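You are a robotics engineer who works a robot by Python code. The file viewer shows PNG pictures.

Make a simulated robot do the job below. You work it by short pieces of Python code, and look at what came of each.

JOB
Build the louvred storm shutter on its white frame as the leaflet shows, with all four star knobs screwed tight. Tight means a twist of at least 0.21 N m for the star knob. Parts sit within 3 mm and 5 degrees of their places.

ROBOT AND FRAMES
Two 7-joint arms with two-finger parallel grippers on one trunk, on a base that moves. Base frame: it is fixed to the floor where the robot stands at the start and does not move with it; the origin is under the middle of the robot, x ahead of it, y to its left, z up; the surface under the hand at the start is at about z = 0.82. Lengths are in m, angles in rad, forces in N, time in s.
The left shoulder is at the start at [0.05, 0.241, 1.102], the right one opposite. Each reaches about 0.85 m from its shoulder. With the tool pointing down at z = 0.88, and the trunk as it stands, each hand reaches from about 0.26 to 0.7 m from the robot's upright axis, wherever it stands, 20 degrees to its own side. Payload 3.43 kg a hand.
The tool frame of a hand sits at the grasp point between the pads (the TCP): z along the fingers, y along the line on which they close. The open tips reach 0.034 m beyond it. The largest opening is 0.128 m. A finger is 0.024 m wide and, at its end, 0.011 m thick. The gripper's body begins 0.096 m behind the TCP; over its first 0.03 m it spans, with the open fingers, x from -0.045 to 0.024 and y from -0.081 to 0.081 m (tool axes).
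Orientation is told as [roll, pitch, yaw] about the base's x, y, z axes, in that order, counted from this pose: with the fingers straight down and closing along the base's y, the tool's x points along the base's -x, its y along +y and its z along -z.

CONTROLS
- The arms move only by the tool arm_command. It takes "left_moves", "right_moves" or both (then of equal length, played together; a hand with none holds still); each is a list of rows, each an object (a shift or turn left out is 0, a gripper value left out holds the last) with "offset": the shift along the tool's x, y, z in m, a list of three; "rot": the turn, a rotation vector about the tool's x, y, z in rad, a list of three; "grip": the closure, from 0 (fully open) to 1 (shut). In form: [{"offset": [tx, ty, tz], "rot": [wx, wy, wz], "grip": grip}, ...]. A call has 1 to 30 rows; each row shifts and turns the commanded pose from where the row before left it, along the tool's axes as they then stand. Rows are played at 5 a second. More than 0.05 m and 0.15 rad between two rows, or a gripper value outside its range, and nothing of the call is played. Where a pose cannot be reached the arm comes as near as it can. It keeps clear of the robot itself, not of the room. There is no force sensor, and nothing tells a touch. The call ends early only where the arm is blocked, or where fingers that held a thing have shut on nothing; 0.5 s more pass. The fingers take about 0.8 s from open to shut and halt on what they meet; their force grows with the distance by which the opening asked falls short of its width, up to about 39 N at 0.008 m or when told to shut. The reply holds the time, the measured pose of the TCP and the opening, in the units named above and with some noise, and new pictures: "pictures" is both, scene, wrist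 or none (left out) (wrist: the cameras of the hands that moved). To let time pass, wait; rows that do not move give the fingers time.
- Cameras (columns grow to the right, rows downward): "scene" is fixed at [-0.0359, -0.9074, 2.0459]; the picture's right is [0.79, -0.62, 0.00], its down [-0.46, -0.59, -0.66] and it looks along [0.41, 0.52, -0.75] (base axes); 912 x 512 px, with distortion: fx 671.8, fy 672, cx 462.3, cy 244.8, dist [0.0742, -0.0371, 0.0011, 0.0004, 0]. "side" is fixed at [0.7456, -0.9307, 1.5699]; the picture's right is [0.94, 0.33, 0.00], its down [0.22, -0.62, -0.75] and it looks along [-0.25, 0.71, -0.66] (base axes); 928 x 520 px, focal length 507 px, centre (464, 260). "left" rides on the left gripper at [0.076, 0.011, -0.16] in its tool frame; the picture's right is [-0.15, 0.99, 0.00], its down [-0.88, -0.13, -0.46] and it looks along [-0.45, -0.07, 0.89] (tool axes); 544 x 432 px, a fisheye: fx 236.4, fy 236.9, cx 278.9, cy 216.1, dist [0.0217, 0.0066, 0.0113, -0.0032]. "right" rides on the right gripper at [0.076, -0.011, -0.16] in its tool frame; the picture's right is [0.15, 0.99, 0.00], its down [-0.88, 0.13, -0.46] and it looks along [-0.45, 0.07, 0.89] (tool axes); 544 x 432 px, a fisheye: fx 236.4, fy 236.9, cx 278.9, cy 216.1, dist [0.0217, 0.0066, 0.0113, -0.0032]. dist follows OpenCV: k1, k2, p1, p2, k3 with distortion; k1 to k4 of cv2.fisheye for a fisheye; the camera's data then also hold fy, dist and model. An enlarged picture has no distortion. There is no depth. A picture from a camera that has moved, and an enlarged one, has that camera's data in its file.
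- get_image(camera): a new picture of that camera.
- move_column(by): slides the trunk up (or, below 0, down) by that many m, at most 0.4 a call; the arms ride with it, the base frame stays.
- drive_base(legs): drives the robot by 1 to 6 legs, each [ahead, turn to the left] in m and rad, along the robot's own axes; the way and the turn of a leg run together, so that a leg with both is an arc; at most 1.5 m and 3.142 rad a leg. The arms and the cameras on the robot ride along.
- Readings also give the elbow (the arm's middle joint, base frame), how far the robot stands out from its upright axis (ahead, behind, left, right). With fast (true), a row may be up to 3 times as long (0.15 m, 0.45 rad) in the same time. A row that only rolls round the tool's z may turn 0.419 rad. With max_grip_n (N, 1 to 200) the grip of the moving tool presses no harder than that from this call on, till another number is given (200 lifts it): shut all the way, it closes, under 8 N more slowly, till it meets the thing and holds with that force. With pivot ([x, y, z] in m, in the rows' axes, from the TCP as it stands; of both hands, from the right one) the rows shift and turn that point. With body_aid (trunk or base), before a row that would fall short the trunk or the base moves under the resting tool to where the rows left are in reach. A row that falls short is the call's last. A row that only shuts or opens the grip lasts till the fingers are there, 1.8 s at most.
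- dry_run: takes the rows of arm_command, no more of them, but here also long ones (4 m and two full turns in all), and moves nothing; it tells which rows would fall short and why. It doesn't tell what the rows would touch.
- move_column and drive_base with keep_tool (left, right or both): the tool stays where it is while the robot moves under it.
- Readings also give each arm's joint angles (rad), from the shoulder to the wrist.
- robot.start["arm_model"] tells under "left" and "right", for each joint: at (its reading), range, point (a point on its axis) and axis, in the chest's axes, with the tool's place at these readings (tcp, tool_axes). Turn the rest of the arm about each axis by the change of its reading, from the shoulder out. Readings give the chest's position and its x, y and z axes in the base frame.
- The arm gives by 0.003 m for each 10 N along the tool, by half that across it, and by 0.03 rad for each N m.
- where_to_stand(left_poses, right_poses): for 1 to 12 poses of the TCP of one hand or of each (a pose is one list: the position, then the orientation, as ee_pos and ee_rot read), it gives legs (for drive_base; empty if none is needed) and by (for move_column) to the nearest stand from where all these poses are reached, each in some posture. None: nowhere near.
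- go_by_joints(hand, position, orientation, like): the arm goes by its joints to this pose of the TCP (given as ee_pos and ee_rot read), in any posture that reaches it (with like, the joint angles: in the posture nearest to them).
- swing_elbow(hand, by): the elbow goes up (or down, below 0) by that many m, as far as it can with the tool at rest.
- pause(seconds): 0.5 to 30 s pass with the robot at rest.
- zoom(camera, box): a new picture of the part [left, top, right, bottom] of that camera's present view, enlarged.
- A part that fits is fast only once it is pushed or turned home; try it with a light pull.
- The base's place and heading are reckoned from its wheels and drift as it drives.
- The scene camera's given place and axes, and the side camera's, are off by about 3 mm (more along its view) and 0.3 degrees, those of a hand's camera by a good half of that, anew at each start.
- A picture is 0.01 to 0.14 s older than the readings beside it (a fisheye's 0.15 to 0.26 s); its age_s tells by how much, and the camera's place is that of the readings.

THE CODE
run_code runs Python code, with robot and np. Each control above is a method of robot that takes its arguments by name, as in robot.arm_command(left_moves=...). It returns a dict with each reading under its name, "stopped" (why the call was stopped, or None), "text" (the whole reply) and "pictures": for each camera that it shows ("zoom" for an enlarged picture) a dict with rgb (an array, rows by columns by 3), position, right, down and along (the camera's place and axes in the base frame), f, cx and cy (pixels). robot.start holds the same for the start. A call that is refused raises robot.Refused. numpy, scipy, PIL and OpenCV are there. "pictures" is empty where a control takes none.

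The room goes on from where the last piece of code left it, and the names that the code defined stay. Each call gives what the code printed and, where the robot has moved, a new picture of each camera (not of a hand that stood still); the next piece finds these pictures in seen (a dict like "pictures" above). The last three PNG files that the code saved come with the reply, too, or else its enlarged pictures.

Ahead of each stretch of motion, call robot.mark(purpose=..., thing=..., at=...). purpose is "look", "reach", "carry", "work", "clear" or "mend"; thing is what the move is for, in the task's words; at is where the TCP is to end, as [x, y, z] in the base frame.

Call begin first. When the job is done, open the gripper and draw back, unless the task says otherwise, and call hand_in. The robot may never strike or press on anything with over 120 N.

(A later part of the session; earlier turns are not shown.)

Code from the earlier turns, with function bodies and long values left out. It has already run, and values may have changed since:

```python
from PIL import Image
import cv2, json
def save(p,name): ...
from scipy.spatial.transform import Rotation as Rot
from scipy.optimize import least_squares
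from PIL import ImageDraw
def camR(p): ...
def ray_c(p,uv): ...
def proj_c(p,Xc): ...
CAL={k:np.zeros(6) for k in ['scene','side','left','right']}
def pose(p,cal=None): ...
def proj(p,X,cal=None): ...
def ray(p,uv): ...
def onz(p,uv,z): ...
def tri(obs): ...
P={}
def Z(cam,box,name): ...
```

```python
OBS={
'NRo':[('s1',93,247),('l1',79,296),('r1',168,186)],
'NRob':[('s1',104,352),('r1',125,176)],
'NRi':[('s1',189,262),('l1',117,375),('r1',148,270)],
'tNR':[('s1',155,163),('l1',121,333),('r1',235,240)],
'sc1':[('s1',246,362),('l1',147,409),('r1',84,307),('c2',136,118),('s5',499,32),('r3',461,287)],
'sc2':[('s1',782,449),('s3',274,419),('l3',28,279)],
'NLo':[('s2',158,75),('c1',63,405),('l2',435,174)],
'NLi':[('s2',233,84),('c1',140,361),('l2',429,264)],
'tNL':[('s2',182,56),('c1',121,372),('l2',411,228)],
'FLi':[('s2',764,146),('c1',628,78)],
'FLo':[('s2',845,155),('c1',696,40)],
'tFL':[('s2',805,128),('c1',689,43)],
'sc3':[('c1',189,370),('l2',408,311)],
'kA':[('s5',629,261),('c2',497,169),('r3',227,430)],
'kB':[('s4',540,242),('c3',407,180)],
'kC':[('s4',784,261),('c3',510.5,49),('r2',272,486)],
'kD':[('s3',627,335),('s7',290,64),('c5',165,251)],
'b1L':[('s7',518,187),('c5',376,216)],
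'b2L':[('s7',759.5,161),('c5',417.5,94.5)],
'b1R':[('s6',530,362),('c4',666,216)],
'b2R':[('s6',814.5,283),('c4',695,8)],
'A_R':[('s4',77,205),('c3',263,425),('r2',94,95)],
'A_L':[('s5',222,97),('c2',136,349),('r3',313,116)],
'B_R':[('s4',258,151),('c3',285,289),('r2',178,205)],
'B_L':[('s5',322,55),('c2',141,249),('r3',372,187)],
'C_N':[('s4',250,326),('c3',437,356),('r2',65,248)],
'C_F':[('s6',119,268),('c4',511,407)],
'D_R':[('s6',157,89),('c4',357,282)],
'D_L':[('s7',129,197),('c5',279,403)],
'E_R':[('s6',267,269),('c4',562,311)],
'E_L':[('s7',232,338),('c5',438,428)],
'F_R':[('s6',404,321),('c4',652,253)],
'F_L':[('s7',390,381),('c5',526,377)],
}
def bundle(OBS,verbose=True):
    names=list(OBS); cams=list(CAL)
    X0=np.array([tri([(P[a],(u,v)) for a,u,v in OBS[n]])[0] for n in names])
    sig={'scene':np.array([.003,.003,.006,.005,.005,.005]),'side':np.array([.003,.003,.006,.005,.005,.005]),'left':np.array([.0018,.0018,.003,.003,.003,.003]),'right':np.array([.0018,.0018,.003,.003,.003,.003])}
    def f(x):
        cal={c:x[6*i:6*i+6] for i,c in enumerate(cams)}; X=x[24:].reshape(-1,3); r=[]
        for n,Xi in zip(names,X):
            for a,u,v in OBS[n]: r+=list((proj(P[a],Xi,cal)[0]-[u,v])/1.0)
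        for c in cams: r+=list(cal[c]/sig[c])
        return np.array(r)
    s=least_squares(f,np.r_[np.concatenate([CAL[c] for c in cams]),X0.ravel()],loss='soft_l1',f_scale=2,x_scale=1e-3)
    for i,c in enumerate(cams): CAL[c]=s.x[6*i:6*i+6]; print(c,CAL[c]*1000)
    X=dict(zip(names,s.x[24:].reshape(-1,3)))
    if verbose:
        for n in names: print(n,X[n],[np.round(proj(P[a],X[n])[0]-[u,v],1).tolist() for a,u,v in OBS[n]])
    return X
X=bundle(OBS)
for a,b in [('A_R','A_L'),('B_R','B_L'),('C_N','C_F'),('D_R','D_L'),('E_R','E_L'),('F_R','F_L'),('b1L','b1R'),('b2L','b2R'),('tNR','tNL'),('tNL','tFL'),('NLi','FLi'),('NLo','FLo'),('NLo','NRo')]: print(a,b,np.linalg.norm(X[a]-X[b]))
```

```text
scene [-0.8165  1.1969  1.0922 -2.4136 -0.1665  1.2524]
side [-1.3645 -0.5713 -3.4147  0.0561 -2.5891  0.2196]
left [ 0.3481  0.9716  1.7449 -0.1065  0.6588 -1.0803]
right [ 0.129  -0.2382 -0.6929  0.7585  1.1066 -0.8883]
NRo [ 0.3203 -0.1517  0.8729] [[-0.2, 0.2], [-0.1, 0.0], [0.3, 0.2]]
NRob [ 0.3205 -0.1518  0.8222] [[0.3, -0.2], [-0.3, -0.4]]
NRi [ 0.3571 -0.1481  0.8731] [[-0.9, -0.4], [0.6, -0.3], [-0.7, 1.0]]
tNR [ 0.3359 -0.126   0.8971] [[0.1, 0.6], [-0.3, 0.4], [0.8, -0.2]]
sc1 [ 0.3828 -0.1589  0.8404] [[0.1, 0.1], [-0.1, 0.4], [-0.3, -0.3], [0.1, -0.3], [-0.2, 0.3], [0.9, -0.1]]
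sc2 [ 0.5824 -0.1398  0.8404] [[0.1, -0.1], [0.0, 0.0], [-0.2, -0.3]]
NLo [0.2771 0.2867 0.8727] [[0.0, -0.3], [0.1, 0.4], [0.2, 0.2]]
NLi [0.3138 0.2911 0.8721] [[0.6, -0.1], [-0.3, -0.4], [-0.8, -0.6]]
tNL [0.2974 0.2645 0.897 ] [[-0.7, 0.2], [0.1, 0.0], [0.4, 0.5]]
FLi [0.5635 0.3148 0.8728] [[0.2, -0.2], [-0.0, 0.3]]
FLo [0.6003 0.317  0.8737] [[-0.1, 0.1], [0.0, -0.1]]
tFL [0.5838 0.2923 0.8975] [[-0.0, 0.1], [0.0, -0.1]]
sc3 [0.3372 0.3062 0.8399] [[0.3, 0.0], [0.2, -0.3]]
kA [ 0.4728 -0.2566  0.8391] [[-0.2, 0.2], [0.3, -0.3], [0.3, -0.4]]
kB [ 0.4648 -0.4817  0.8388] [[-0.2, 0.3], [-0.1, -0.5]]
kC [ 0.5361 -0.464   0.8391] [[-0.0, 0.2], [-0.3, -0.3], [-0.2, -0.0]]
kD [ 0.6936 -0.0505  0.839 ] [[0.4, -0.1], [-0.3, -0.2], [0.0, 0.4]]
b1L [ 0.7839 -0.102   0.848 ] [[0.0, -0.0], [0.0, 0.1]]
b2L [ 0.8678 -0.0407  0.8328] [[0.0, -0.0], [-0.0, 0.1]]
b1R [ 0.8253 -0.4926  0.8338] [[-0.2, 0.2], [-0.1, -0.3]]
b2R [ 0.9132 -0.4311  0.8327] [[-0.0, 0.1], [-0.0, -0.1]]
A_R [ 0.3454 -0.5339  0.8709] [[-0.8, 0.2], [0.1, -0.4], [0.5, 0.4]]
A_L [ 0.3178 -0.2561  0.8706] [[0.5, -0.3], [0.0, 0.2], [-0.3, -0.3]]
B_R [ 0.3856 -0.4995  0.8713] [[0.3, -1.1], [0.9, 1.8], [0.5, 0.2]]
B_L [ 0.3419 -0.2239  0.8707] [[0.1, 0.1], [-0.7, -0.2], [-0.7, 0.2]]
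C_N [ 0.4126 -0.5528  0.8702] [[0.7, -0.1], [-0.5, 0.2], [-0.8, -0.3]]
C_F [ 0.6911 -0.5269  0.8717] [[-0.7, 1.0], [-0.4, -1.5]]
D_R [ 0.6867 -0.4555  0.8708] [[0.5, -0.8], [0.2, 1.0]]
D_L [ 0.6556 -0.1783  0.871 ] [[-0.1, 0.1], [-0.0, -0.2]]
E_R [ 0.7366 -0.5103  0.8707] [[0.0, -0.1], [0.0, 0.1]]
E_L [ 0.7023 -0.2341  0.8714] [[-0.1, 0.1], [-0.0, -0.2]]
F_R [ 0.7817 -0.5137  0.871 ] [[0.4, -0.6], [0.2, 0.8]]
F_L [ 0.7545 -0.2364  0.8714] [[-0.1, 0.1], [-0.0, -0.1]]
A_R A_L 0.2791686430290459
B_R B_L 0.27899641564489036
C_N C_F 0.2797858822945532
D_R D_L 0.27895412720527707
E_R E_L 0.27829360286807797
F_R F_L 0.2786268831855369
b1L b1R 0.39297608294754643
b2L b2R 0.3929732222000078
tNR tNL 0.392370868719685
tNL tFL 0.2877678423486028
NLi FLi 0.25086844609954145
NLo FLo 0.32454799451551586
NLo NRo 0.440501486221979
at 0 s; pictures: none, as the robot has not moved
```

```python
ev=X['NLo']-X['NRo']+X['NLi']-X['NRi']+X['tNL']-X['tNR']; 
eu=X['FLo']-X['NLo']+X['FLi']-X['NLi']+X['tFL']-X['tNL']+X['sc2']-X['sc1']
print(np.degrees(np.arctan2(-ev[0],ev[1])),np.degrees(np.arctan2(eu[1],eu[0])))
FY=np.radians(5.6)
def Rz(a): return Rot.from_euler('z',a).as_matrix()
FR=Rz(FY); FO=(X['tNR']+X['tFL'])/2; FO[2]=0.8212
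print(FO)
def F2W(q): return FO+np.asarray(q,float)@FR.T
def W2F(q): return (np.asarray(q,float)-FO)@FR
for n in ['NRo','NRob','NRi','NLo','NLi','FLi','FLo','tNR','tNL','tFL','sc1','sc2','sc3']: print(n,W2F(X[n])*1000)
def rect(p,o,a,b,ra,rb,res=0.00025,grid=0.01):
    A=np.arange(ra[0],ra[1],res);B=np.arange(rb[1],rb[0],-res)
    aa,bb=np.meshgrid(A,B); W=o+aa.reshape(-1,1)*a+bb.reshape(-1,1)*b
    uv=proj(p,W).reshape(len(B),len(A),2).astype(np.float32)
    im=cv2.remap(np.ascontiguousarray(p['rgb']),uv[...,0],uv[...,1],cv2.INTER_CUBIC)
    I=Image.fromarray(im); d=ImageDraw.Draw(I,'RGBA')
    if grid:
      for g in np.arange(np.ceil(ra[0]/grid),ra[1]/grid):
        x=(g*grid-ra[0])/res; d.line([(x,0),(x,len(B))],fill=(255,0,0,70)); d.text((x+1,0),str(int(round(g*grid*1000))),fill=(255,255,0,255))
      for g in np.arange(np.ceil(rb[0]/grid),rb[1]/grid):
        y=(rb[1]-g*grid)/res; d.line([(0,y),(len(A),y)],fill=(255,0,0,70)); d.text((0,y),str(int(round(g*grid*1000))),fill=(255,255,0,255))
    return I
def vstack(L):
    W=max(i.width for i in L);H=sum(i.height for i in L);o=Image.new('RGB',(W,H));y=0
    for i in L:o.paste(i,(0,y));y+=i.height
    return o
def hstack(L):
    H=max(i.height for i in L);W=sum(i.width for i in L);o=Image.new('RGB',(W,H));y=0
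    for i in L:o.paste(i,(y,0));y+=i.width
    return o
Z('left',[220,225,310,300],'l4');Z('left',[300,210,390,290],'l5'); Z('left',[220,85,330,165],'l6')
Z('side',[385,150,540,237],'s8');Z('side',[470,150,625,237],'s9');Z('scene',[320,135,472,221],'c6');Z('scene',[240,200,392,286],'c7')
EU,EV,EW=FR.T
vstack([rect(P[k],F2W([0.125,0,0]),EV,EW,r,(-0.005,0.06),res=0.0002) for k,r in [('l4',(-0.19,0.03)),('l5',(-0.03,0.19)),('c6',(-0.03,0.19))]]).save('a.png')
vstack([rect(P[k],F2W([-0.125,0,0]),EV,EW,r,(-0.005,0.06),res=0.0002) for k,r in [('s1',(-0.19,0.03)),('s8',(-0.19,0.03)),('s2',(-0.03,0.19))]]).save('b.png')
vstack([rect(P[k],F2W([0,0,0.0515]),EV,EU,r,u,res=0.0002) for k,r,u in [('l1',(-0.23,0.0),(-.17,-.115)),('r1',(-0.23,0.0),(-.17,-.115)),('l6',(-0.11,0.12),(-.17,-.115)),('l2',(0,0.23),(-.17,-.115))]]).save('c.png')
```

```text
5.62568147575483 5.438796067193107
[0.4599 0.0831 0.8212]
NRo [-161.8586 -220.0511   51.653 ]
NRob [-161.6893 -220.2507    0.9512]
NRi [-124.8957 -220.1436   51.9084]
NLo [-162.0024  220.4504   51.5014]
NLi [-125.128   221.2179   50.9228]
FLi [125.7384 220.4348  51.5805]
FLo [162.5411 219.0395  52.4532]
tNR [-143.7861 -196.0403   75.907 ]
tNL [-143.9812  196.3305   75.8184]
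tFL [143.7861 196.0403  76.2772]
sc1 [-100.3704 -233.3479   19.1603]
sc2 [ 100.1908 -233.8566   19.2331]
sc3 [-100.3348  233.9876   18.6623]
at 0 s; pictures: a.png, b.png, c.png
```

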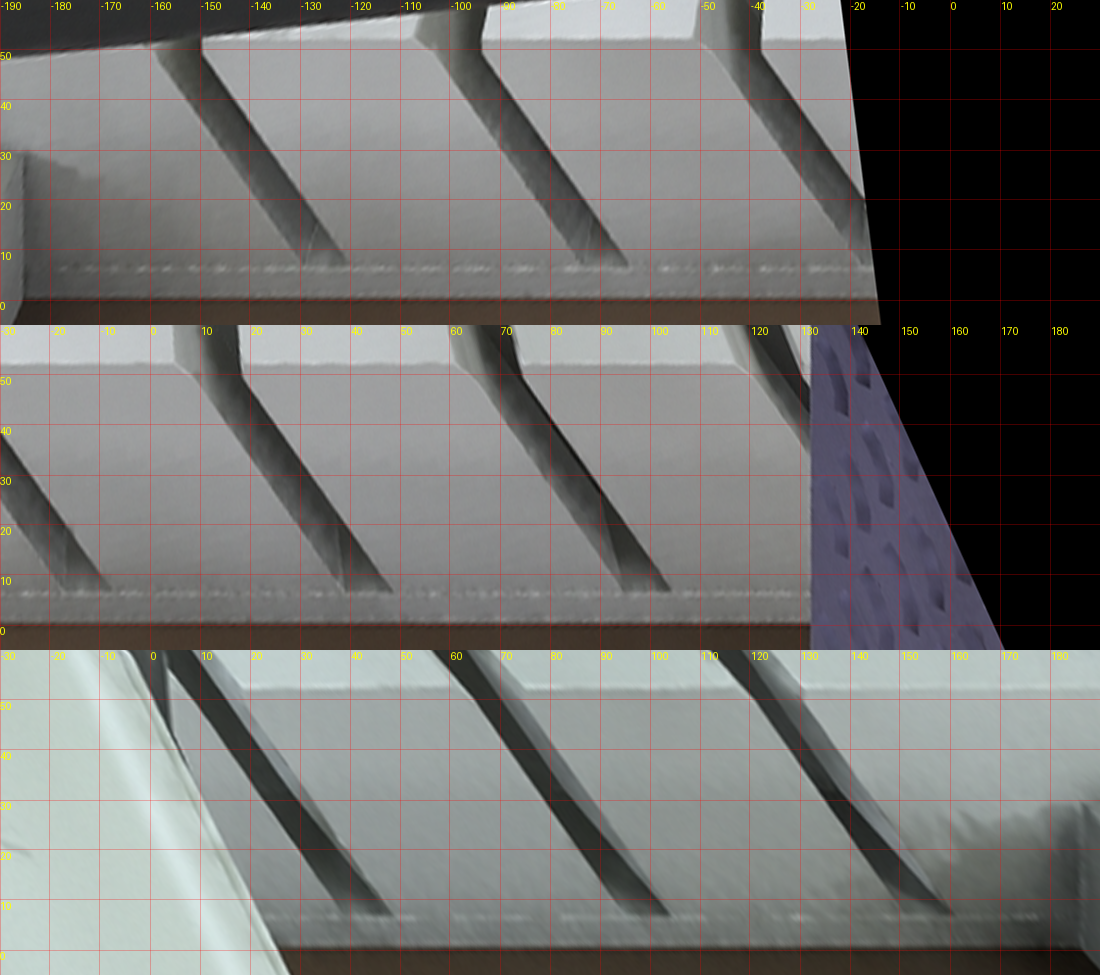

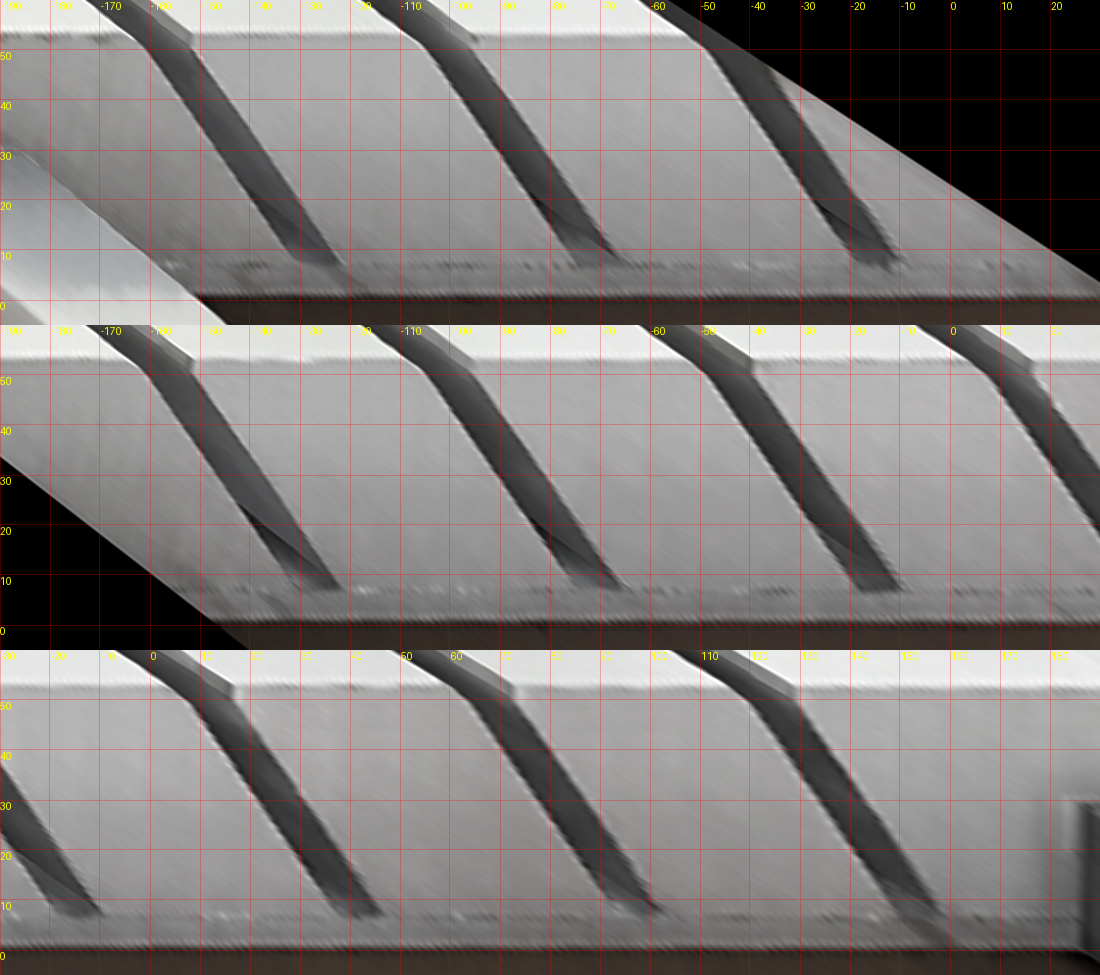

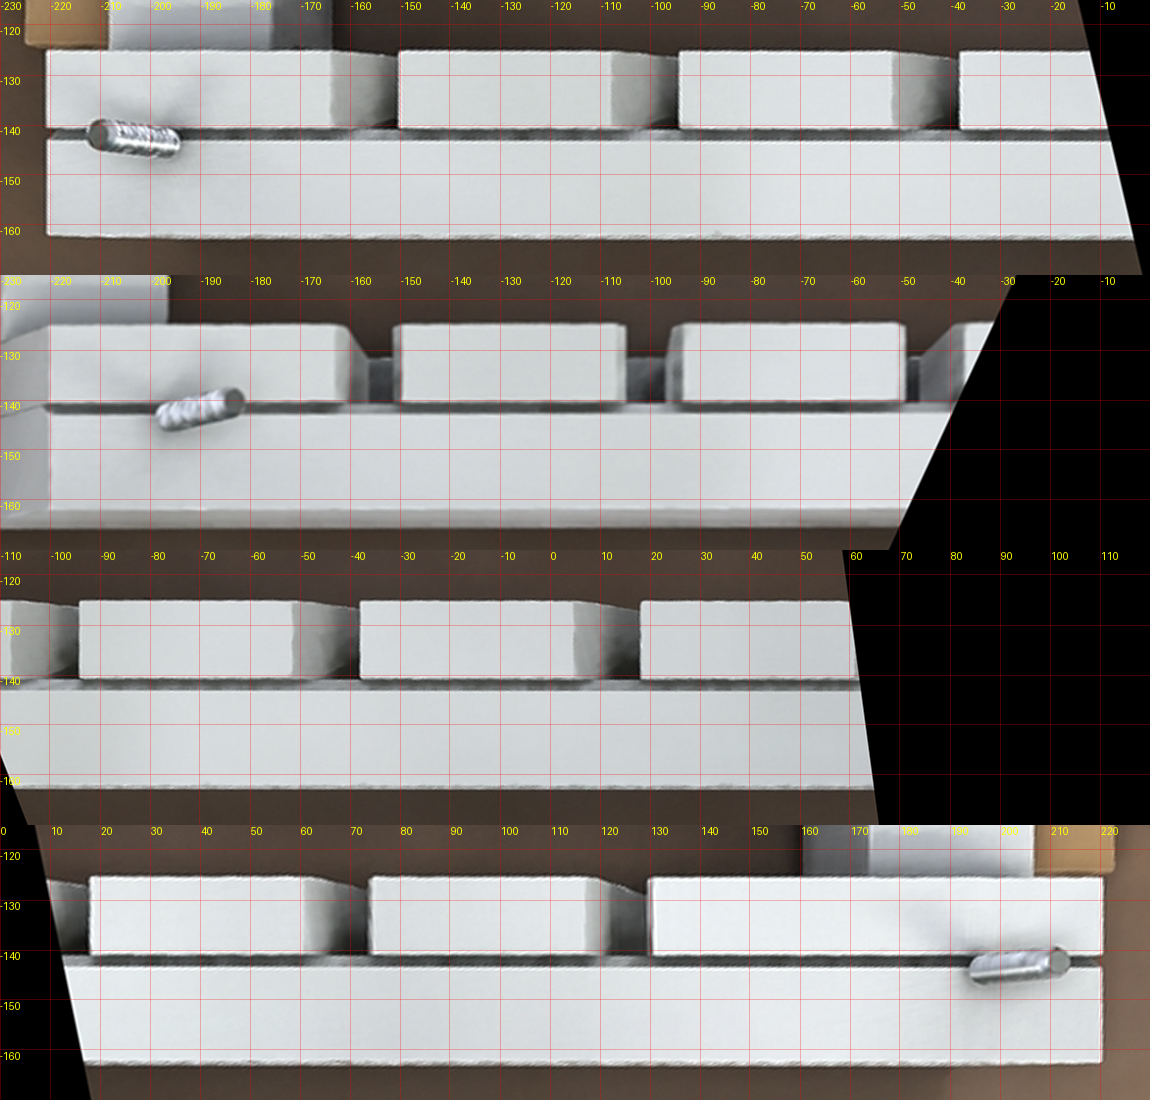

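```python
import time
for nm,ps in [('bar2',[[0.89,-0.236,0.858,0,0,np.radians(96.6)]]),('bar2b',[[0.89,-0.236,0.858,0,0,np.radians(96.6-180)]]),('bar1',[[0.805,-0.297,0.865,0,0,np.radians(96)]]),('F',[[0.768,-0.375,0.875,0,0,np.radians(96)]]),('D',[[0.671,-0.317,0.875,0,0,np.radians(96)]]),('C',[[0.552,-0.54,0.875,0,0,np.radians(6)]]),
   ('bar2+F',[[0.89,-0.236,0.858,0,0,np.radians(96.6)],[0.603,0.097,0.91,0,0,np.radians(95.6)]]),
   ('bar1+N',[[0.805,-0.297,0.865,0,0,np.radians(96.6)],[0.317,0.069,0.91,0,0,np.radians(95.6)]])]:
    try:
        r=robot.where_to_stand(right_poses=ps); print(nm,r['text'])
    except Exception as e: print(nm,e)
Z('scene',[90,250,400,512],'c8');Z('side',[200,120,420,430],'s10');Z('right',[290,0,540,130],'r4')
```

```text
bar2 legs: [[0.0, -1.25], [0.2372, 0.0], [0.0, 2.82]]
by: 0.0
bar2b legs: [[0.0, -1.25], [0.2372, 0.0], [0.0, 2.82]]
by: 0.0
bar1 legs: [[0.0, -1.107], [0.1677, 0.0], [0.0, 2.154]]
by: -0.1
F legs: [[0.0, -1.107], [0.1677, 0.0], [0.0, 2.154]]
by: -0.1
D legs: [[0.0, -0.785], [0.1061, 0.0], [0.0, 1.047]]
by: 0.0
C legs: [[0.0, -0.785], [0.1061, 0.0], [0.0, 0.785]]
by: 0.0
bar2+F legs: [[0.0, -1.25], [0.2372, 0.0], [0.0, 2.82]]
by: 0.0
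bar1+N legs: [[0.0, -1.107], [0.1677, 0.0], [0.0, 2.154]]
by: -0.1
at 0 s; pictures: scene, side, c8.png, s10.png, r4.png
```

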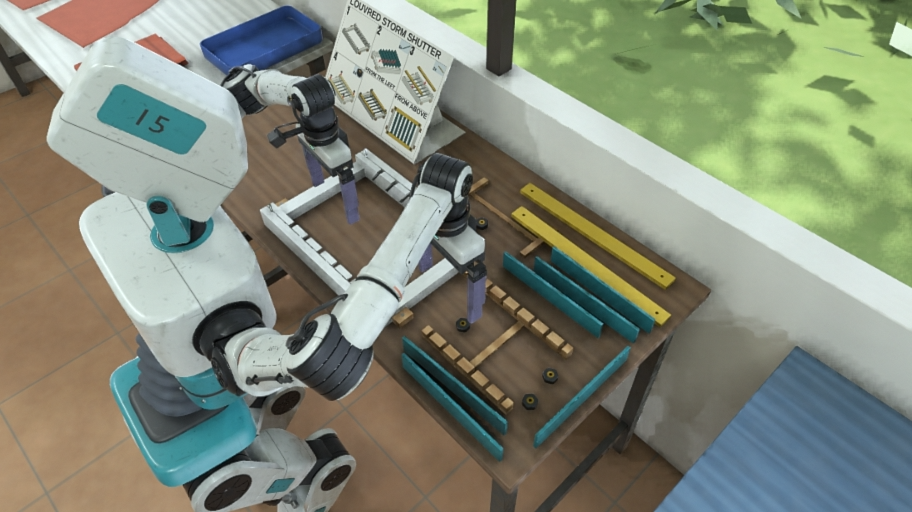

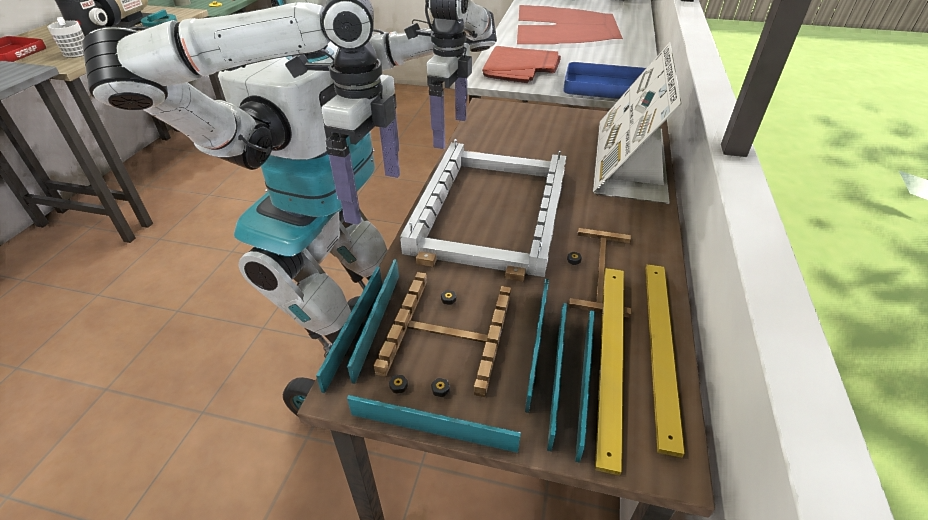

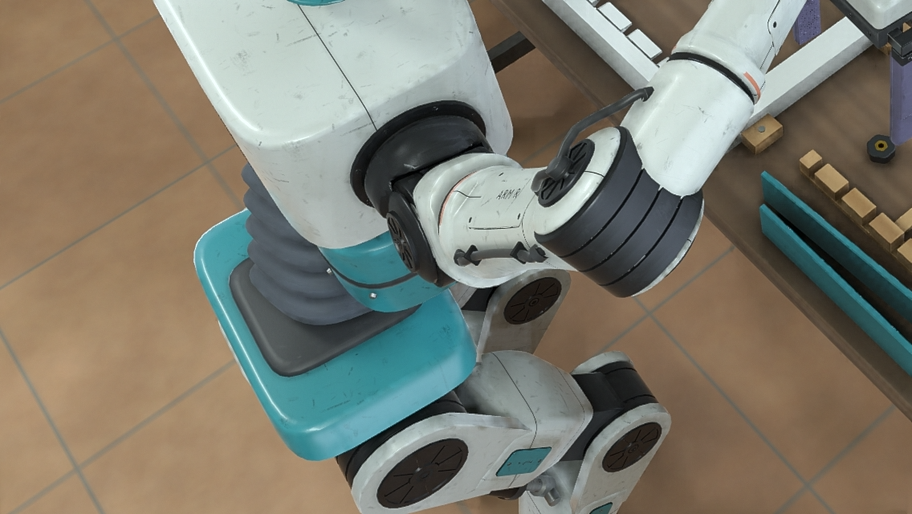

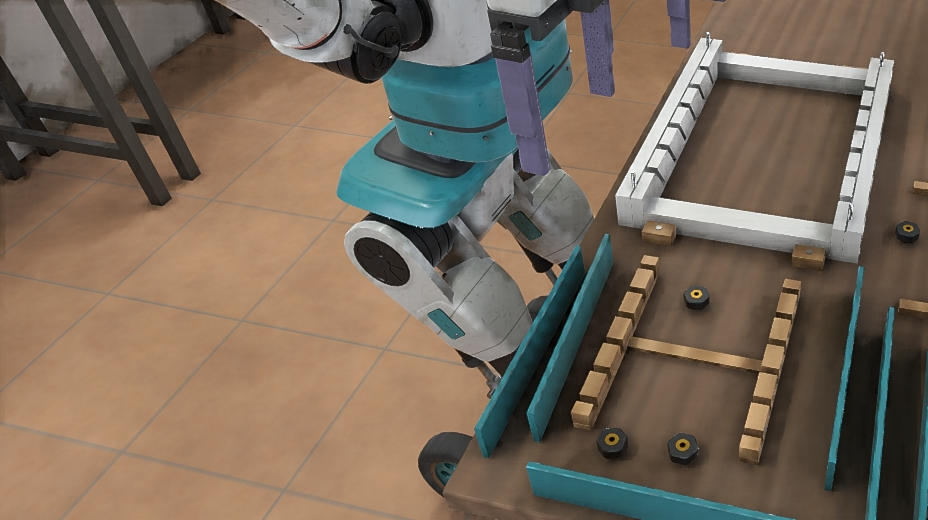

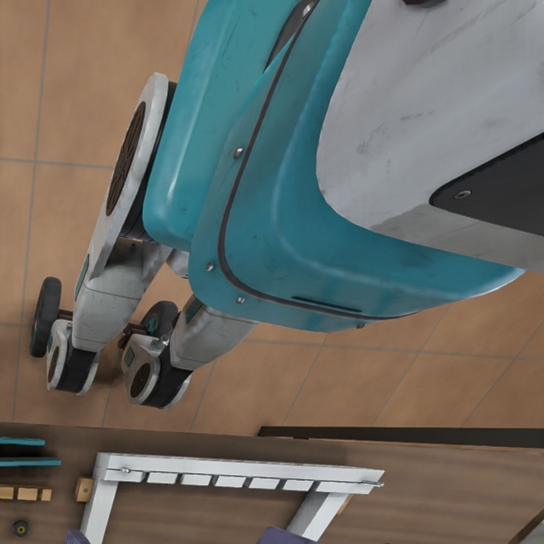

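```python
ZT=0.8215
print('edge',onz(P['r2'],[(35,25),(544,52)],ZT),onz(P['r1'],[(0,83),(544,115)],ZT),onz(P['l2'],[(0,212),(544,53)],ZT))
print('corners',onz(P['scene0'],[(510,487),(710,290)],ZT),onz(P['side0'],[(711,514),(478,98),(668,110)],ZT))
print('leaflet',onz(P['side0'],[(594,192),(668,201),(600,122)],ZT))
print('leaflet top',tri([(P['side0'],(680,100)),(P['scene0'],(454,58))]))
# trunk screws
print(tri([(P['r4'],(238,152)),(P['s10'],(432,134)),(P['c8'],(374,295))]))
print(tri([(P['r4'],(210,267)),(P['s10'],(487,135))]))
print(onz(P['r4'],[(190,275),(200,300),(250,322),(320,330),(380,322),(210,180)],0.86))
print('knee',tri([(P['r4'],(53,365)),(P['c8'],(632,447))]))
print('hip',tri([(P['r4'],(126,172)),(P['c8'],(423,472)),(P['s10'],(380,261))]))
print('wheel',tri([(P['r4'],(40,318)),(P['s10'],(445,470))]))
print('hipcover',tri([(P['s10'],(338,195)),(P['c8'],(310,459))]),tri([(P['s10'],(440,224)),(P['c8'],(474,365)),(P['r4'],(146,230))]))
AM=robot.start['arm_model']
R0=np.diag([-1.,1,-1])
def rpy2R(r): return Rot.from_euler('xyz',r).as_matrix()@R0
def R2rpy(R): return Rot.from_matrix(R@R0).as_euler('xyz')
def fk(h,q,allp=False):
    m=AM[h]; R=np.eye(3); t=np.zeros(3); pts=[];axs=[]
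    for i in range(7):
        a=np.array(m['axis'][i]);a=a/np.linalg.norm(a);p=np.array(m['point'][i])
        pts.append(R@p+t);axs.append(R@a)
        Ri=cv2.Rodrigues(a*(q[i]-m['at'][i]))[0]; t=t+R@(p-Ri@p); R=R@Ri
    pos=R@np.array(m['tcp'])+t; Rt=R@np.array(m['tool_axes']).T
    return (pos,Rt,np.array(pts),np.array(axs)) if allp else (pos,Rt)
for h in AM:
    p,R,pts,axs=fk(h,np.zeros(7),True); print(h,p,R,pts,axs,sep='\n')
```

```text
edge [[ 0.3238 -0.5805  0.8215]
 [ 0.3002 -0.345   0.8215]] [[ 0.2897 -0.2243  0.8215]
 [ 0.2645  0.04    0.8215]] [[0.258  0.0923 0.8215]
 [0.2314 0.363  0.8215]]
corners [[ 0.3269 -0.5818  0.8215]
 [ 0.9763 -0.5188  0.8215]] [[ 0.9753 -0.5282  0.8215]
 [ 0.2188  0.7111  0.8215]
 [ 0.8567  0.8293  0.8215]]
leaflet [[0.6946 0.2465 0.8215]
 [0.8814 0.2673 0.8215]
 [0.652  0.6638 0.8215]]
leaflet top (array([0.8366, 0.2418, 1.0948]), [3.5, 3.5])
(array([-0.0267, -0.0829,  0.829 ]), [21.3, 16.3, 11.5])
(array([ 0.1204, -0.1298,  0.909 ]), [0.3, 0.3])
[[ 0.1072 -0.1235  0.86  ]
 [ 0.1269 -0.0995  0.86  ]
 [ 0.1374 -0.0237  0.86  ]
 [ 0.1313  0.0729  0.86  ]
 [ 0.1125  0.1447  0.86  ]
 [ 0.0333 -0.1394  0.86  ]]
knee (array([ 0.1296, -0.1825,  0.3921]), [0.3, 0.3])
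hip (array([-0.0843, -0.1848,  0.6578]), [6.4, 2.1, 6.2])
wheel (array([-0.0473, -0.2277,  0.1664]), [17.5, 17.5])
hipcover (array([-0.1628, -0.1541,  0.7488]), [0.5, 0.5]) (array([ 0.0119, -0.1488,  0.7303]), [2.8, 3.5, 1.3])
left
[ 0.05    0.2412 -0.8461]
[[-1.      0.0001  0.    ]
 [ 0.0001  1.      0.0001]
 [-0.      0.0001 -1.    ]]
[[ 0.05    0.1767  0.    ]
 [ 0.05    0.2411  0.    ]
 [ 0.05    0.2412 -0.093 ]
 [ 0.07    0.2412 -0.31  ]
 [ 0.05    0.2411 -0.4061]
 [ 0.05    0.2412 -0.6101]
 [ 0.05    0.2411 -0.6651]]
[[ 0.     -1.      0.    ]
 [ 1.      0.     -0.0001]
 [ 0.0001 -0.      1.    ]
 [-0.     -1.     -0.    ]
 [ 0.     -0.0001  1.    ]
 [-0.0001 -1.     -0.0001]
 [-0.     -0.0001  1.    ]]
right
[ 0.05   -0.2413 -0.8459]
[[-1.      0.0002 -0.    ]
 [ 0.0002  1.     -0.0001]
 [ 0.     -0.0001 -1.    ]]
[[ 0.05   -0.1768  0.    ]
 [ 0.05   -0.2412  0.    ]
 [ 0.05   -0.2413 -0.093 ]
 [ 0.07   -0.2413 -0.3099]
 [ 0.0499 -0.2412 -0.4059]
 [ 0.0499 -0.2413 -0.6099]
 [ 0.0499 -0.2413 -0.6649]]
[[ 0.     -1.      0.    ]
 [-1.      0.      0.0001]
 [-0.0001 -0.     -1.    ]
 [-0.0001 -1.      0.    ]
 [-0.     -0.0001 -1.    ]
 [-0.0001 -1.      0.0001]
 [-0.     -0.0001 -1.    ]]
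at 0 s; pictures: none, as the robot has not moved
```

```python
for i in range(4):
    r=robot.get_image(camera='right'); p=r['pictures']['right']; print(r['text'][:300].replace('\n',' | '),p['position'],p['right'],p['along'])
r=robot.pause(seconds=0.5); print(r['text'])
r=robot.get_image(camera='right'); p=r['pictures']['right']; print(list(r.keys()),p['position'],p['right'],p['along'])
Z('side',[300,110,420,230],'s11');Z('scene',[405,215,505,330],'c9');Z('right',[150,140,410,300],'r5')
```

```text
taken [ 0.3058 -0.3468  1.3017] [-0.1452  0.9894 -0.0003] [ 0.4509  0.0659 -0.8902]
taken [ 0.3058 -0.3468  1.3017] [-0.1452  0.9894 -0.0003] [ 0.4509  0.0659 -0.8902]
taken [ 0.3058 -0.3468  1.3017] [-0.1452  0.9894 -0.0003] [ 0.4509  0.0659 -0.8902]
taken [ 0.3058 -0.3468  1.3017] [-0.1452  0.9894 -0.0003] [ 0.4509  0.0659 -0.8902]
time: 0.5
left_ee_pos: [0.3702, 0.0434, 1.0682]
left_ee_rot: [0.0, 0.001, 0.001]
left_opening: 0.128
left_joint angles: [1.78, 0.291, -1.148, 1.726, -1.272, 2.004, -1.597]
left_elbow: [0.3426, 0.3117, 1.1714]
right_ee_pos: [0.3798, -0.3362, 1.1397]
right_ee_rot: [0.001, 0.0, 0.0]
right_opening: 0.1279
right_joint angles: [-0.194, 2.353, 0.557, 1.663, -0.775, 1.712, -2.684]
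right_elbow: [0.1093, -0.4546, 1.3193]
trunk travel left (down, up): [-0.273, 0.128]
robot x, y, heading: [0.0032, 0.0011, -0.004]
stands out: [0.427, 0.28, 0.376, 0.528]
chest position: [0.0008, 0.0005, 1.1027]
chest axes: [[1.0, 0.0, 0.0], [0.0, 1.0, 0.0], [0.0, 0.0, 1.0]]
['stopped', 'text', 'taken', 'pictures'] [ 0.3058 -0.3467  1.3017] [-0.1453  0.9894 -0.0003] [ 0.4508  0.0659 -0.8902]
at 1 s; pictures: scene, side, s11.png, c9.png, r5.png
```

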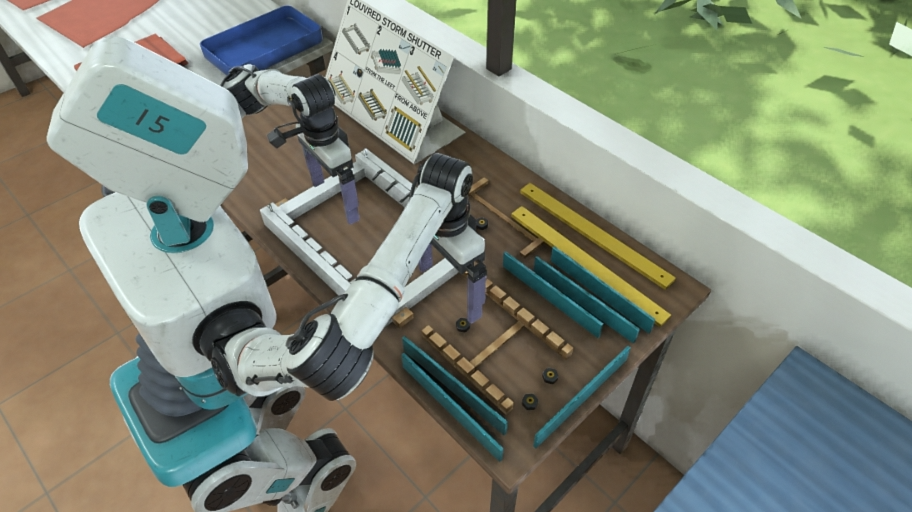

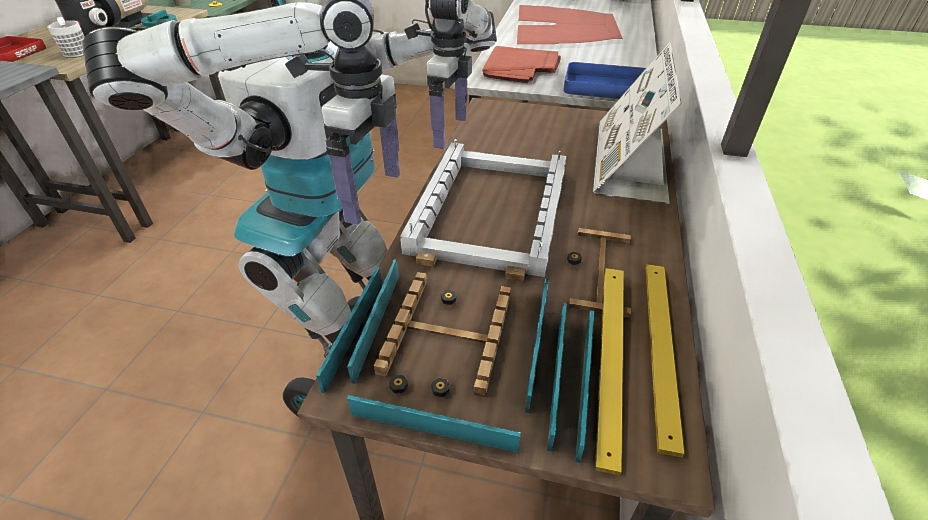

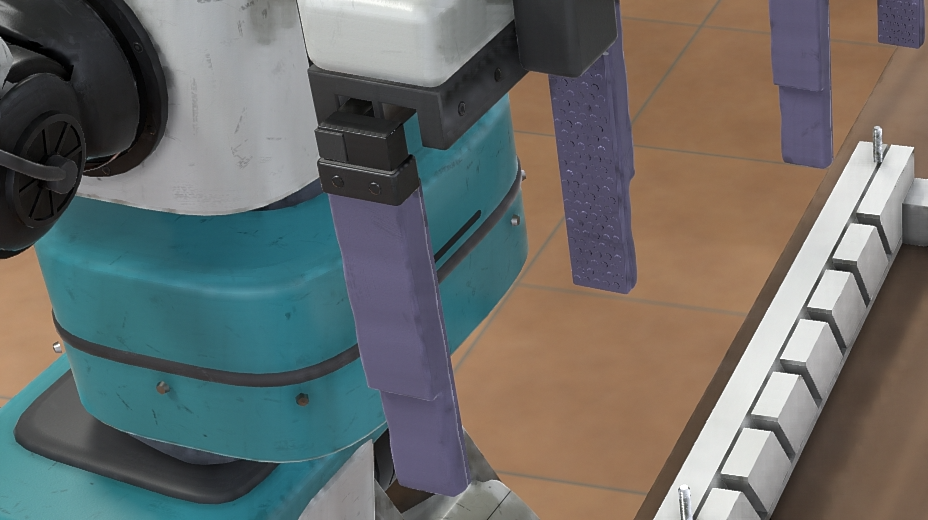

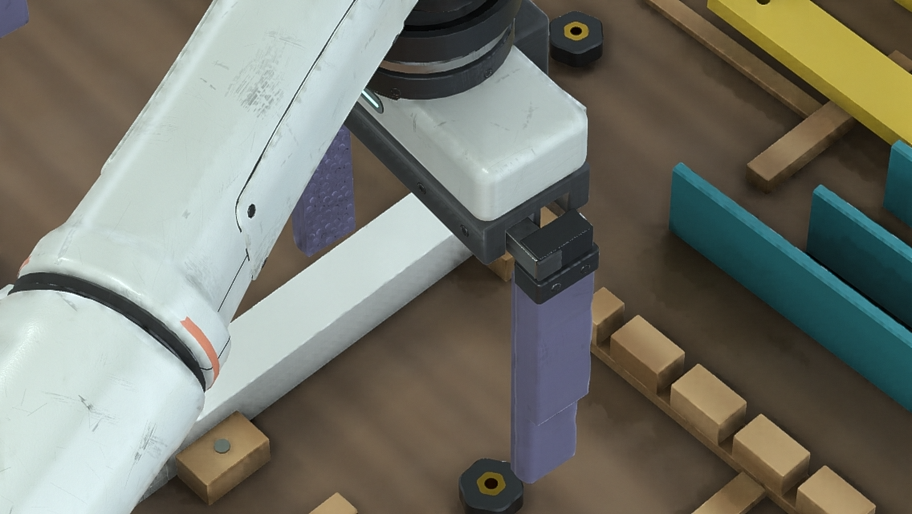

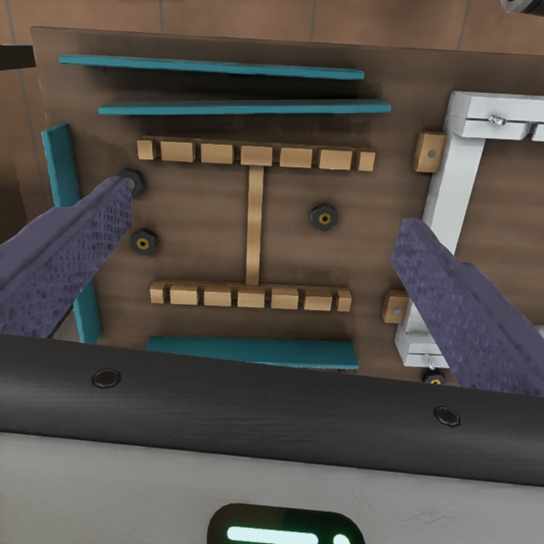

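```python
tcp=np.array(r0p:=robot.start['right_ee_pos'])
for o in [[('s11',573,284),('c9',309,256),('r5',404,219)],[('s11',628,293),('c9',355,230),('r5',391,261)],[('s11',398,483),('c9',529,483)],[('s11',455,496),('c9',576,455)],[('s11',368,387),('c9',539,425)],[('s11',432,401),('c9',589,393)]]:
    x,e=tri([(P[a],(u,v)) for a,u,v in o]); print((x-tcp)*1000,e)
print((onz(P['r5'],[(131,180),(132,226),(404,219),(391,261)],tcp[2]-0.034)-tcp)*1000)
tl=np.array(robot.start['left_ee_pos'])
for o in [[('s11',783,162),('c1',597,492)],[('s11',826,167),('c1',652,463)],[('s11',879,44),('c1',390,270),('l3',391,42)],[('s11',921,47),('c1',444,242),('l3',391,108)]]:
    x,e=tri([(P[a],(u,v)) for a,u,v in o]); print((x-tl)*1000,e)
# slat end faces
L=[]
for a,b,k in [('E_R','E_L','s6'),('F_R','F_L','s6'),('B_R','B_L','s4'),('D_R','D_L','s6')]:
    d=X[b]-X[a]; d[2]=0; d/=np.linalg.norm(d); n=np.cross(d,[0,0,1]); o=X[a].copy(); o[2]=ZT
    L.append(rect(P[k],o,n,np.array([0,0,1.]),(-0.011,0.011),(-0.005,0.056),res=0.0001,grid=0.005))
hstack(L).save('a.png')
ex,ey,ez=np.eye(3)
hstack([rect(P[k],X[n],ex,ey,(-0.022,0.022),(-0.035,0.022),res=0.00015,grid=0.005) for n,k in [('kA','s5'),('kB','s4'),('kC','s4'),('kD','s3')]]).save('b.png')
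```

```text
[-10.8024  64.5917 -30.3633] [0.3, 0.4, 0.7]
[ 12.2463  64.9147 -30.6538] [0.6, 1.0, 0.6]
[-10.4817 -75.2045 -29.5125] [0.1, 0.1]
[ 11.7832 -75.6215 -29.7692] [0.5, 0.5]
[-10.8986 -80.8778  14.4084] [0.2, 0.2]
[ 12.8167 -80.5064  13.7802] [0.3, 0.3]
[[ -9.0592 -66.0198 -34.    ]
 [ 14.3234 -65.4964 -34.    ]
 [ -8.9147  66.3067 -34.    ]
 [ 14.3836  66.3399 -34.    ]]
[-12.2968 -73.5419 -32.2896] [0.3, 0.3]
[ 10.0586 -73.2821 -31.7562] [0.4, 0.4]
[-12.633   65.7763 -33.1363] [0.4, 0.7, 0.3]
[ 10.6657  65.6653 -31.7144] [0.8, 1.2, 0.8]
at 1 s; pictures: a.png, b.png
```

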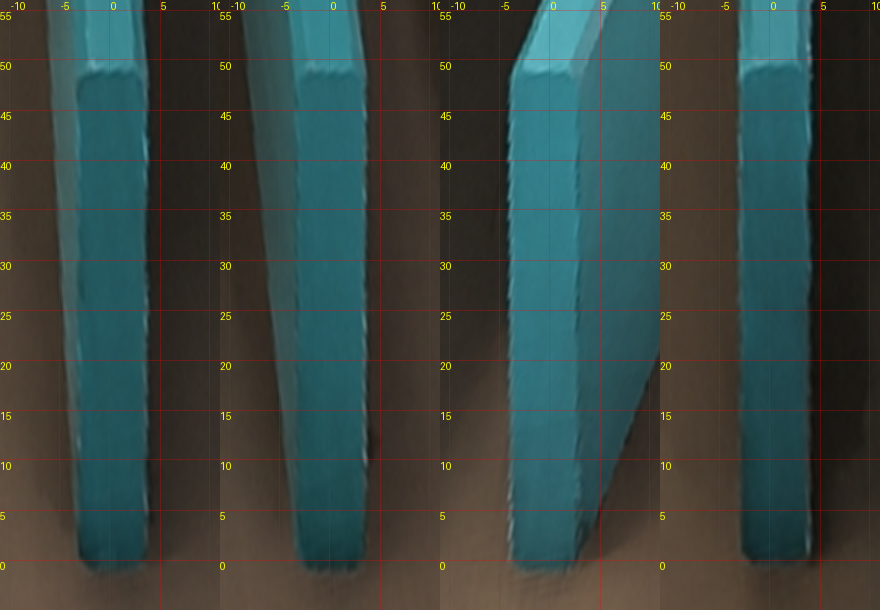

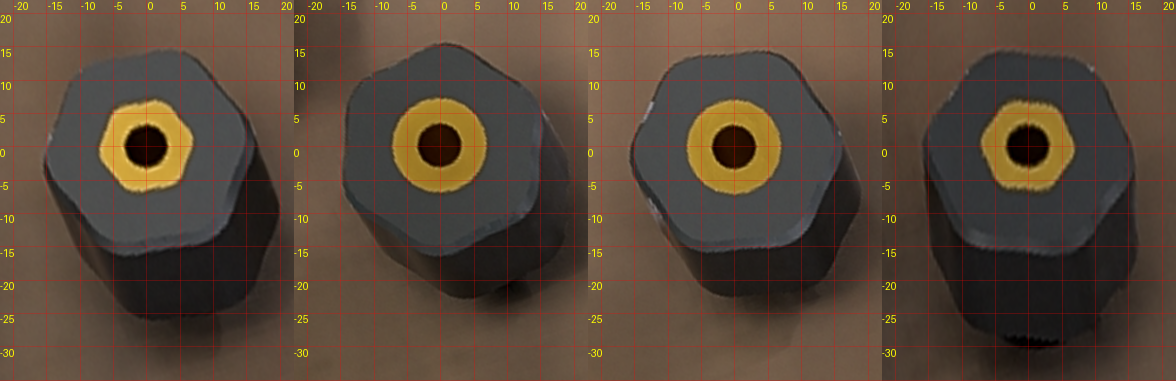

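```python
ZT=0.8208
from scipy.spatial.transform import Slerp
def rv(R): return Rot.from_matrix(R).as_rotvec()
def Rv(v): return Rot.from_rotvec(v).as_matrix()
def D(yaw,roll=0,pitch=0): return rpy2R(np.radians([roll,pitch,yaw]))
CMD={h:[np.array(r0[h+'_ee_pos']),rpy2R(r0[h+'_ee_rot'])] for r0 in [robot.start] for h in ['left','right']}
LAST=dict(robot.start)
def path(p0,R0_,wps,vmax=0.045,wmax=0.135,n=None,blend=0.04,ramp=2.0):
    """wps: list of (pos,R[,blend radius]); corner-rounded, eased rows"""
    ps=[np.array(p0,float)]+[np.array(w[0],float) for w in wps]; Rs=[R0_]+[w[1] for w in wps]
    bl=[0]+[(w[2] if len(w)>2 else blend) for w in wps]
    def lin(i,t): return ps[i]+(ps[i+1]-ps[i])*t, Rs[i]@Rv(rv(Rs[i].T@Rs[i+1])*t)
    def mix(a,b,t): return a[0]+(b[0]-a[0])*t, a[1]@Rv(rv(a[1].T@b[1])*t)
    Ls=[max(np.linalg.norm(ps[i+1]-ps[i]),1e-6) for i in range(len(ps)-1)]
    S=[]
    for i in range(len(Ls)):
        t0=0 if i==0 else min(.5,bl[i]/Ls[i]); t1=1 if i==len(Ls)-1 else 1-min(.5,bl[i+1]/Ls[i])
        S+=[lin(i,t) for t in np.linspace(t0,t1,30)]
        if i<len(Ls)-1:
            a=lin(i,t1);c=lin(i+1,min(.5,bl[i+1]/Ls[i+1]));b=lin(i,1)
            S+=[mix(mix(a,b,t),mix(b,c,t),t) for t in np.linspace(0,1,20)[1:-1]]
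    c=np.r_[0,np.cumsum([max(np.linalg.norm(b[0]-a[0])/vmax,np.linalg.norm(rv(a[1].T@b[1]))/wmax,1e-9) for a,b in zip(S,S[1:])])]
    def prof(N): k=np.arange(N)+1.; return np.minimum(1,np.minimum(k,N+1-k)/(ramp+1))
    N=n or 1
    while prof(N).sum()<c[-1]: N+=1
    s=np.cumsum(prof(N)); s=s/s[-1]*c[-1]; out=[]
    for x in s:
        j=min(np.searchsorted(c,x,side='right')-1,len(S)-2); out.append(mix(S[j],S[j+1],min(1,(x-c[j])/(c[j+1]-c[j]))))
    return out
def torows(p,R,poses,grip=None):
    rows=[]
    for i,(q,S) in enumerate(poses):
        r={'offset':(R.T@(q-p)).tolist(),'rot':rv(R.T@S).tolist()}
        if grip and i in grip: r['grip']=grip[i]
        rows.append(r); p,R=q,S
    return rows
def G(w): return float(np.clip(1-w/0.128,0,1))
def dry(h,wps):
    r=robot.dry_run(**{h+'_moves':torows(*CMD[h],[(np.array(w[0]),w[1]) for w in wps])}); print(r['text']); return r
def ik(h,p,R,q0,base=(0,0,0,1.1027),it=60,k=0.05):
    Rb=Rz(base[2]); p=Rb.T@(np.array(p)-[base[0],base[1],base[3]]); R=Rb.T@R; q=np.array(q0,float); rg=np.array(AM[h]['range']); mid=rg.mean(1);hw=(rg[:,1]-rg[:,0])/2
    for i in range(it):
        x,S,pts,axs=fk(h,q,True); e=np.r_[p-x,0.3*rv(R@S.T)]
        J=np.r_[np.cross(axs,x-pts).T,0.3*axs.T]; Ji=J.T@np.linalg.inv(J@J.T+1e-5*np.eye(6))
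        dq=Ji@e+(np.eye(7)-Ji@J)@(-k*((q-mid)/hw)**5)*(i<it-5); m=np.abs(dq).max()
        q=np.clip(q+dq*min(1,.2/max(m,1e-9)),rg[:,0],rg[:,1])
    return q,np.linalg.norm(e),Rb@pts[3]+[base[0],base[1],base[3]]
SL={}
for n,(a,b) in dict(A=('A_L','A_R'),B=('B_L','B_R'),C=('C_N','C_F'),D=('D_L','D_R'),E=('E_L','E_R'),F=('F_L','F_R')).items():
    d=X[b]-X[a]; SL[n]=((X[a]+X[b])/2,np.degrees(np.arctan2(d[1],d[0]))); print(n,SL[n])
TH=np.radians(35)
def slot(i,up=0.0):  # slat centre of slot i (0..5, right to left), backed out along the slot by up
    return F2W(np.array([0,-0.140+0.056*i,0.0285])+up*np.array([0,-np.sin(TH),np.cos(TH)]))
q=AM['right']['at']
for nm,p,R in [('A',SL['A'][0],D(SL['A'][1])),('s5',slot(5,0.09),D(5.6,35)),('s5',slot(5,0.027),D(5.6,35)),('B',SL['B'][0],D(SL['B'][1])),('s4',slot(4,0.027),D(5.6,35)),('C',SL['C'][0],D(SL['C'][1])),('s3',slot(3,0.027),D(5.6,35))]:
    q,e,el=ik('right',p,R,q); print(nm,q,round(e,4),el)
q=AM['right']['at']
for nm,p,R in [('A',SL['A'][0],D(SL['A'][1])),('s5',slot(5,0.09),D(185.6,-35)),('s5',slot(5,0.027),D(185.6,-35)),('B',SL['B'][0],D(SL['B'][1])),('s4',slot(4,0.027),D(185.6,-35)),('C',SL['C'][0],D(180+SL['C'][1])),('s3',slot(3,0.027),D(185.6,-35))]:
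    q,e,el=ik('right',p,R,q); print(nm,q,round(e,4),el)
up=np.array([0,0,1.])
for Rp in [D(5.6,35),D(185.6,-35)]:
    dry('right',[(SL['A'][0]+up*.06,D(SL['A'][1])),(SL['A'][0],D(SL['A'][1])),(SL['A'][0]+up*.11,D(SL['A'][1])),(slot(5,0.14),Rp),(slot(5,0.027),Rp)])
dry('right',[(SL['C'][0]+up*.06,D(SL['C'][1])),(SL['C'][0],D(SL['C'][1]))])
dry('left',[([0.42,0.44,1.07],D(0))])
```

```text
A (array([ 0.3316, -0.395 ,  0.8707]), np.float64(-84.33491839155327))
B (array([ 0.3638, -0.3617,  0.871 ]), np.float64(-80.99826743208837))
C (array([ 0.5518, -0.5398,  0.871 ]), np.float64(5.3127572502894465))
D (array([ 0.6711, -0.3169,  0.8709]), np.float64(-83.59844085098115))
E (array([ 0.7195, -0.3722,  0.871 ]), np.float64(-82.9133205733275))
F (array([ 0.7681, -0.375 ,  0.8712]), np.float64(-84.40389597136252))
A [-0.1546  2.0613 -0.1101  2.1678 -1.29    1.0844 -1.1315] 0.0 [ 0.0919 -0.5156  1.2421]
s5 [-1.1519  2.5656  1.2343  1.6071 -0.9625  0.7035 -2.0647] 0.2572 [ 0.2996 -0.3941  1.2066]
s5 [-1.1519  2.5656  1.1684  1.6319 -1.0542  0.5663 -1.977 ] 0.3207 [ 0.2999 -0.3945  1.2053]
B [-0.46    2.0586  0.2456  2.1086 -1.3048  1.1377 -1.0763] 0.0 [ 0.1338 -0.5127  1.2282]
s4 [-1.1519  2.5656  1.1297  1.638  -0.952   0.5936 -2.1377] 0.2553 [ 0.3    -0.3948  1.2046]
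C [-1.1519  2.2808  0.9325  0.7312 -1.0943  1.4295 -3.002 ] 0.1674 [ 0.2507 -0.4656  1.179 ]
s3 [-1.1519  2.5656  1.0827  1.6458 -0.8576  0.6252 -2.2939] 0.1902 [ 0.3001 -0.3951  1.2038]
A [-0.1546  2.0613 -0.1101  2.1678 -1.29    1.0844 -1.1315] 0.0 [ 0.0919 -0.5156  1.2421]
s5 [-1.1519  2.5656  1.2221  1.606  -0.948   0.695   1.0674] 0.2569 [ 0.2997 -0.3942  1.2063]
s5 [-1.1519  2.5656  1.1653  1.6311 -1.0496  0.564   1.1612] 0.3207 [ 0.2999 -0.3945  1.2053]
B [-0.6708  1.8693  0.5653  2.1087 -1.4325  1.3445 -1.0316] 0.0 [ 0.1263 -0.5343  1.1717]
s4 [-1.1519  2.5656  1.1224  1.637  -0.9415  0.5886  0.9965] 0.2551 [ 0.3    -0.3948  1.2045]
C [-1.1519  2.4248  0.4012  0.7307 -0.6673  1.2814 -0.403 ] 0.0153 [ 0.2756 -0.439   1.183 ]
s3 [-1.1519  2.5656  1.0748  1.6448 -0.8463  0.6205  0.8396] 0.1899 [ 0.3001 -0.3952  1.2036]
right hand would fall short: row 4, 5 (row 4: joint 1, 2 at its end (1 is at the shoulder); short by 0.156 m and 0.471 rad; another posture of the arm reaches the last pose; with body_aid the robot looks for a place from which the rows are in reach)
right hand would fall short: row 4, 5 (row 4: joint 1, 2 at its end (1 is at the shoulder); short by 0.192 m and 0.576 rad; another posture of the arm reaches the last pose; with body_aid the robot looks for a place from which the rows are in reach)
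right hand would fall short: row 1, 2 (row 1: joint 1, 7 at its end (1 is at the shoulder); short by 0.12 m and 0.052 rad; another posture of the arm reaches the last pose; with body_aid the robot looks for a place from which the rows are in reach)
every row is in reach
at 1 s; pictures: scene, side
```

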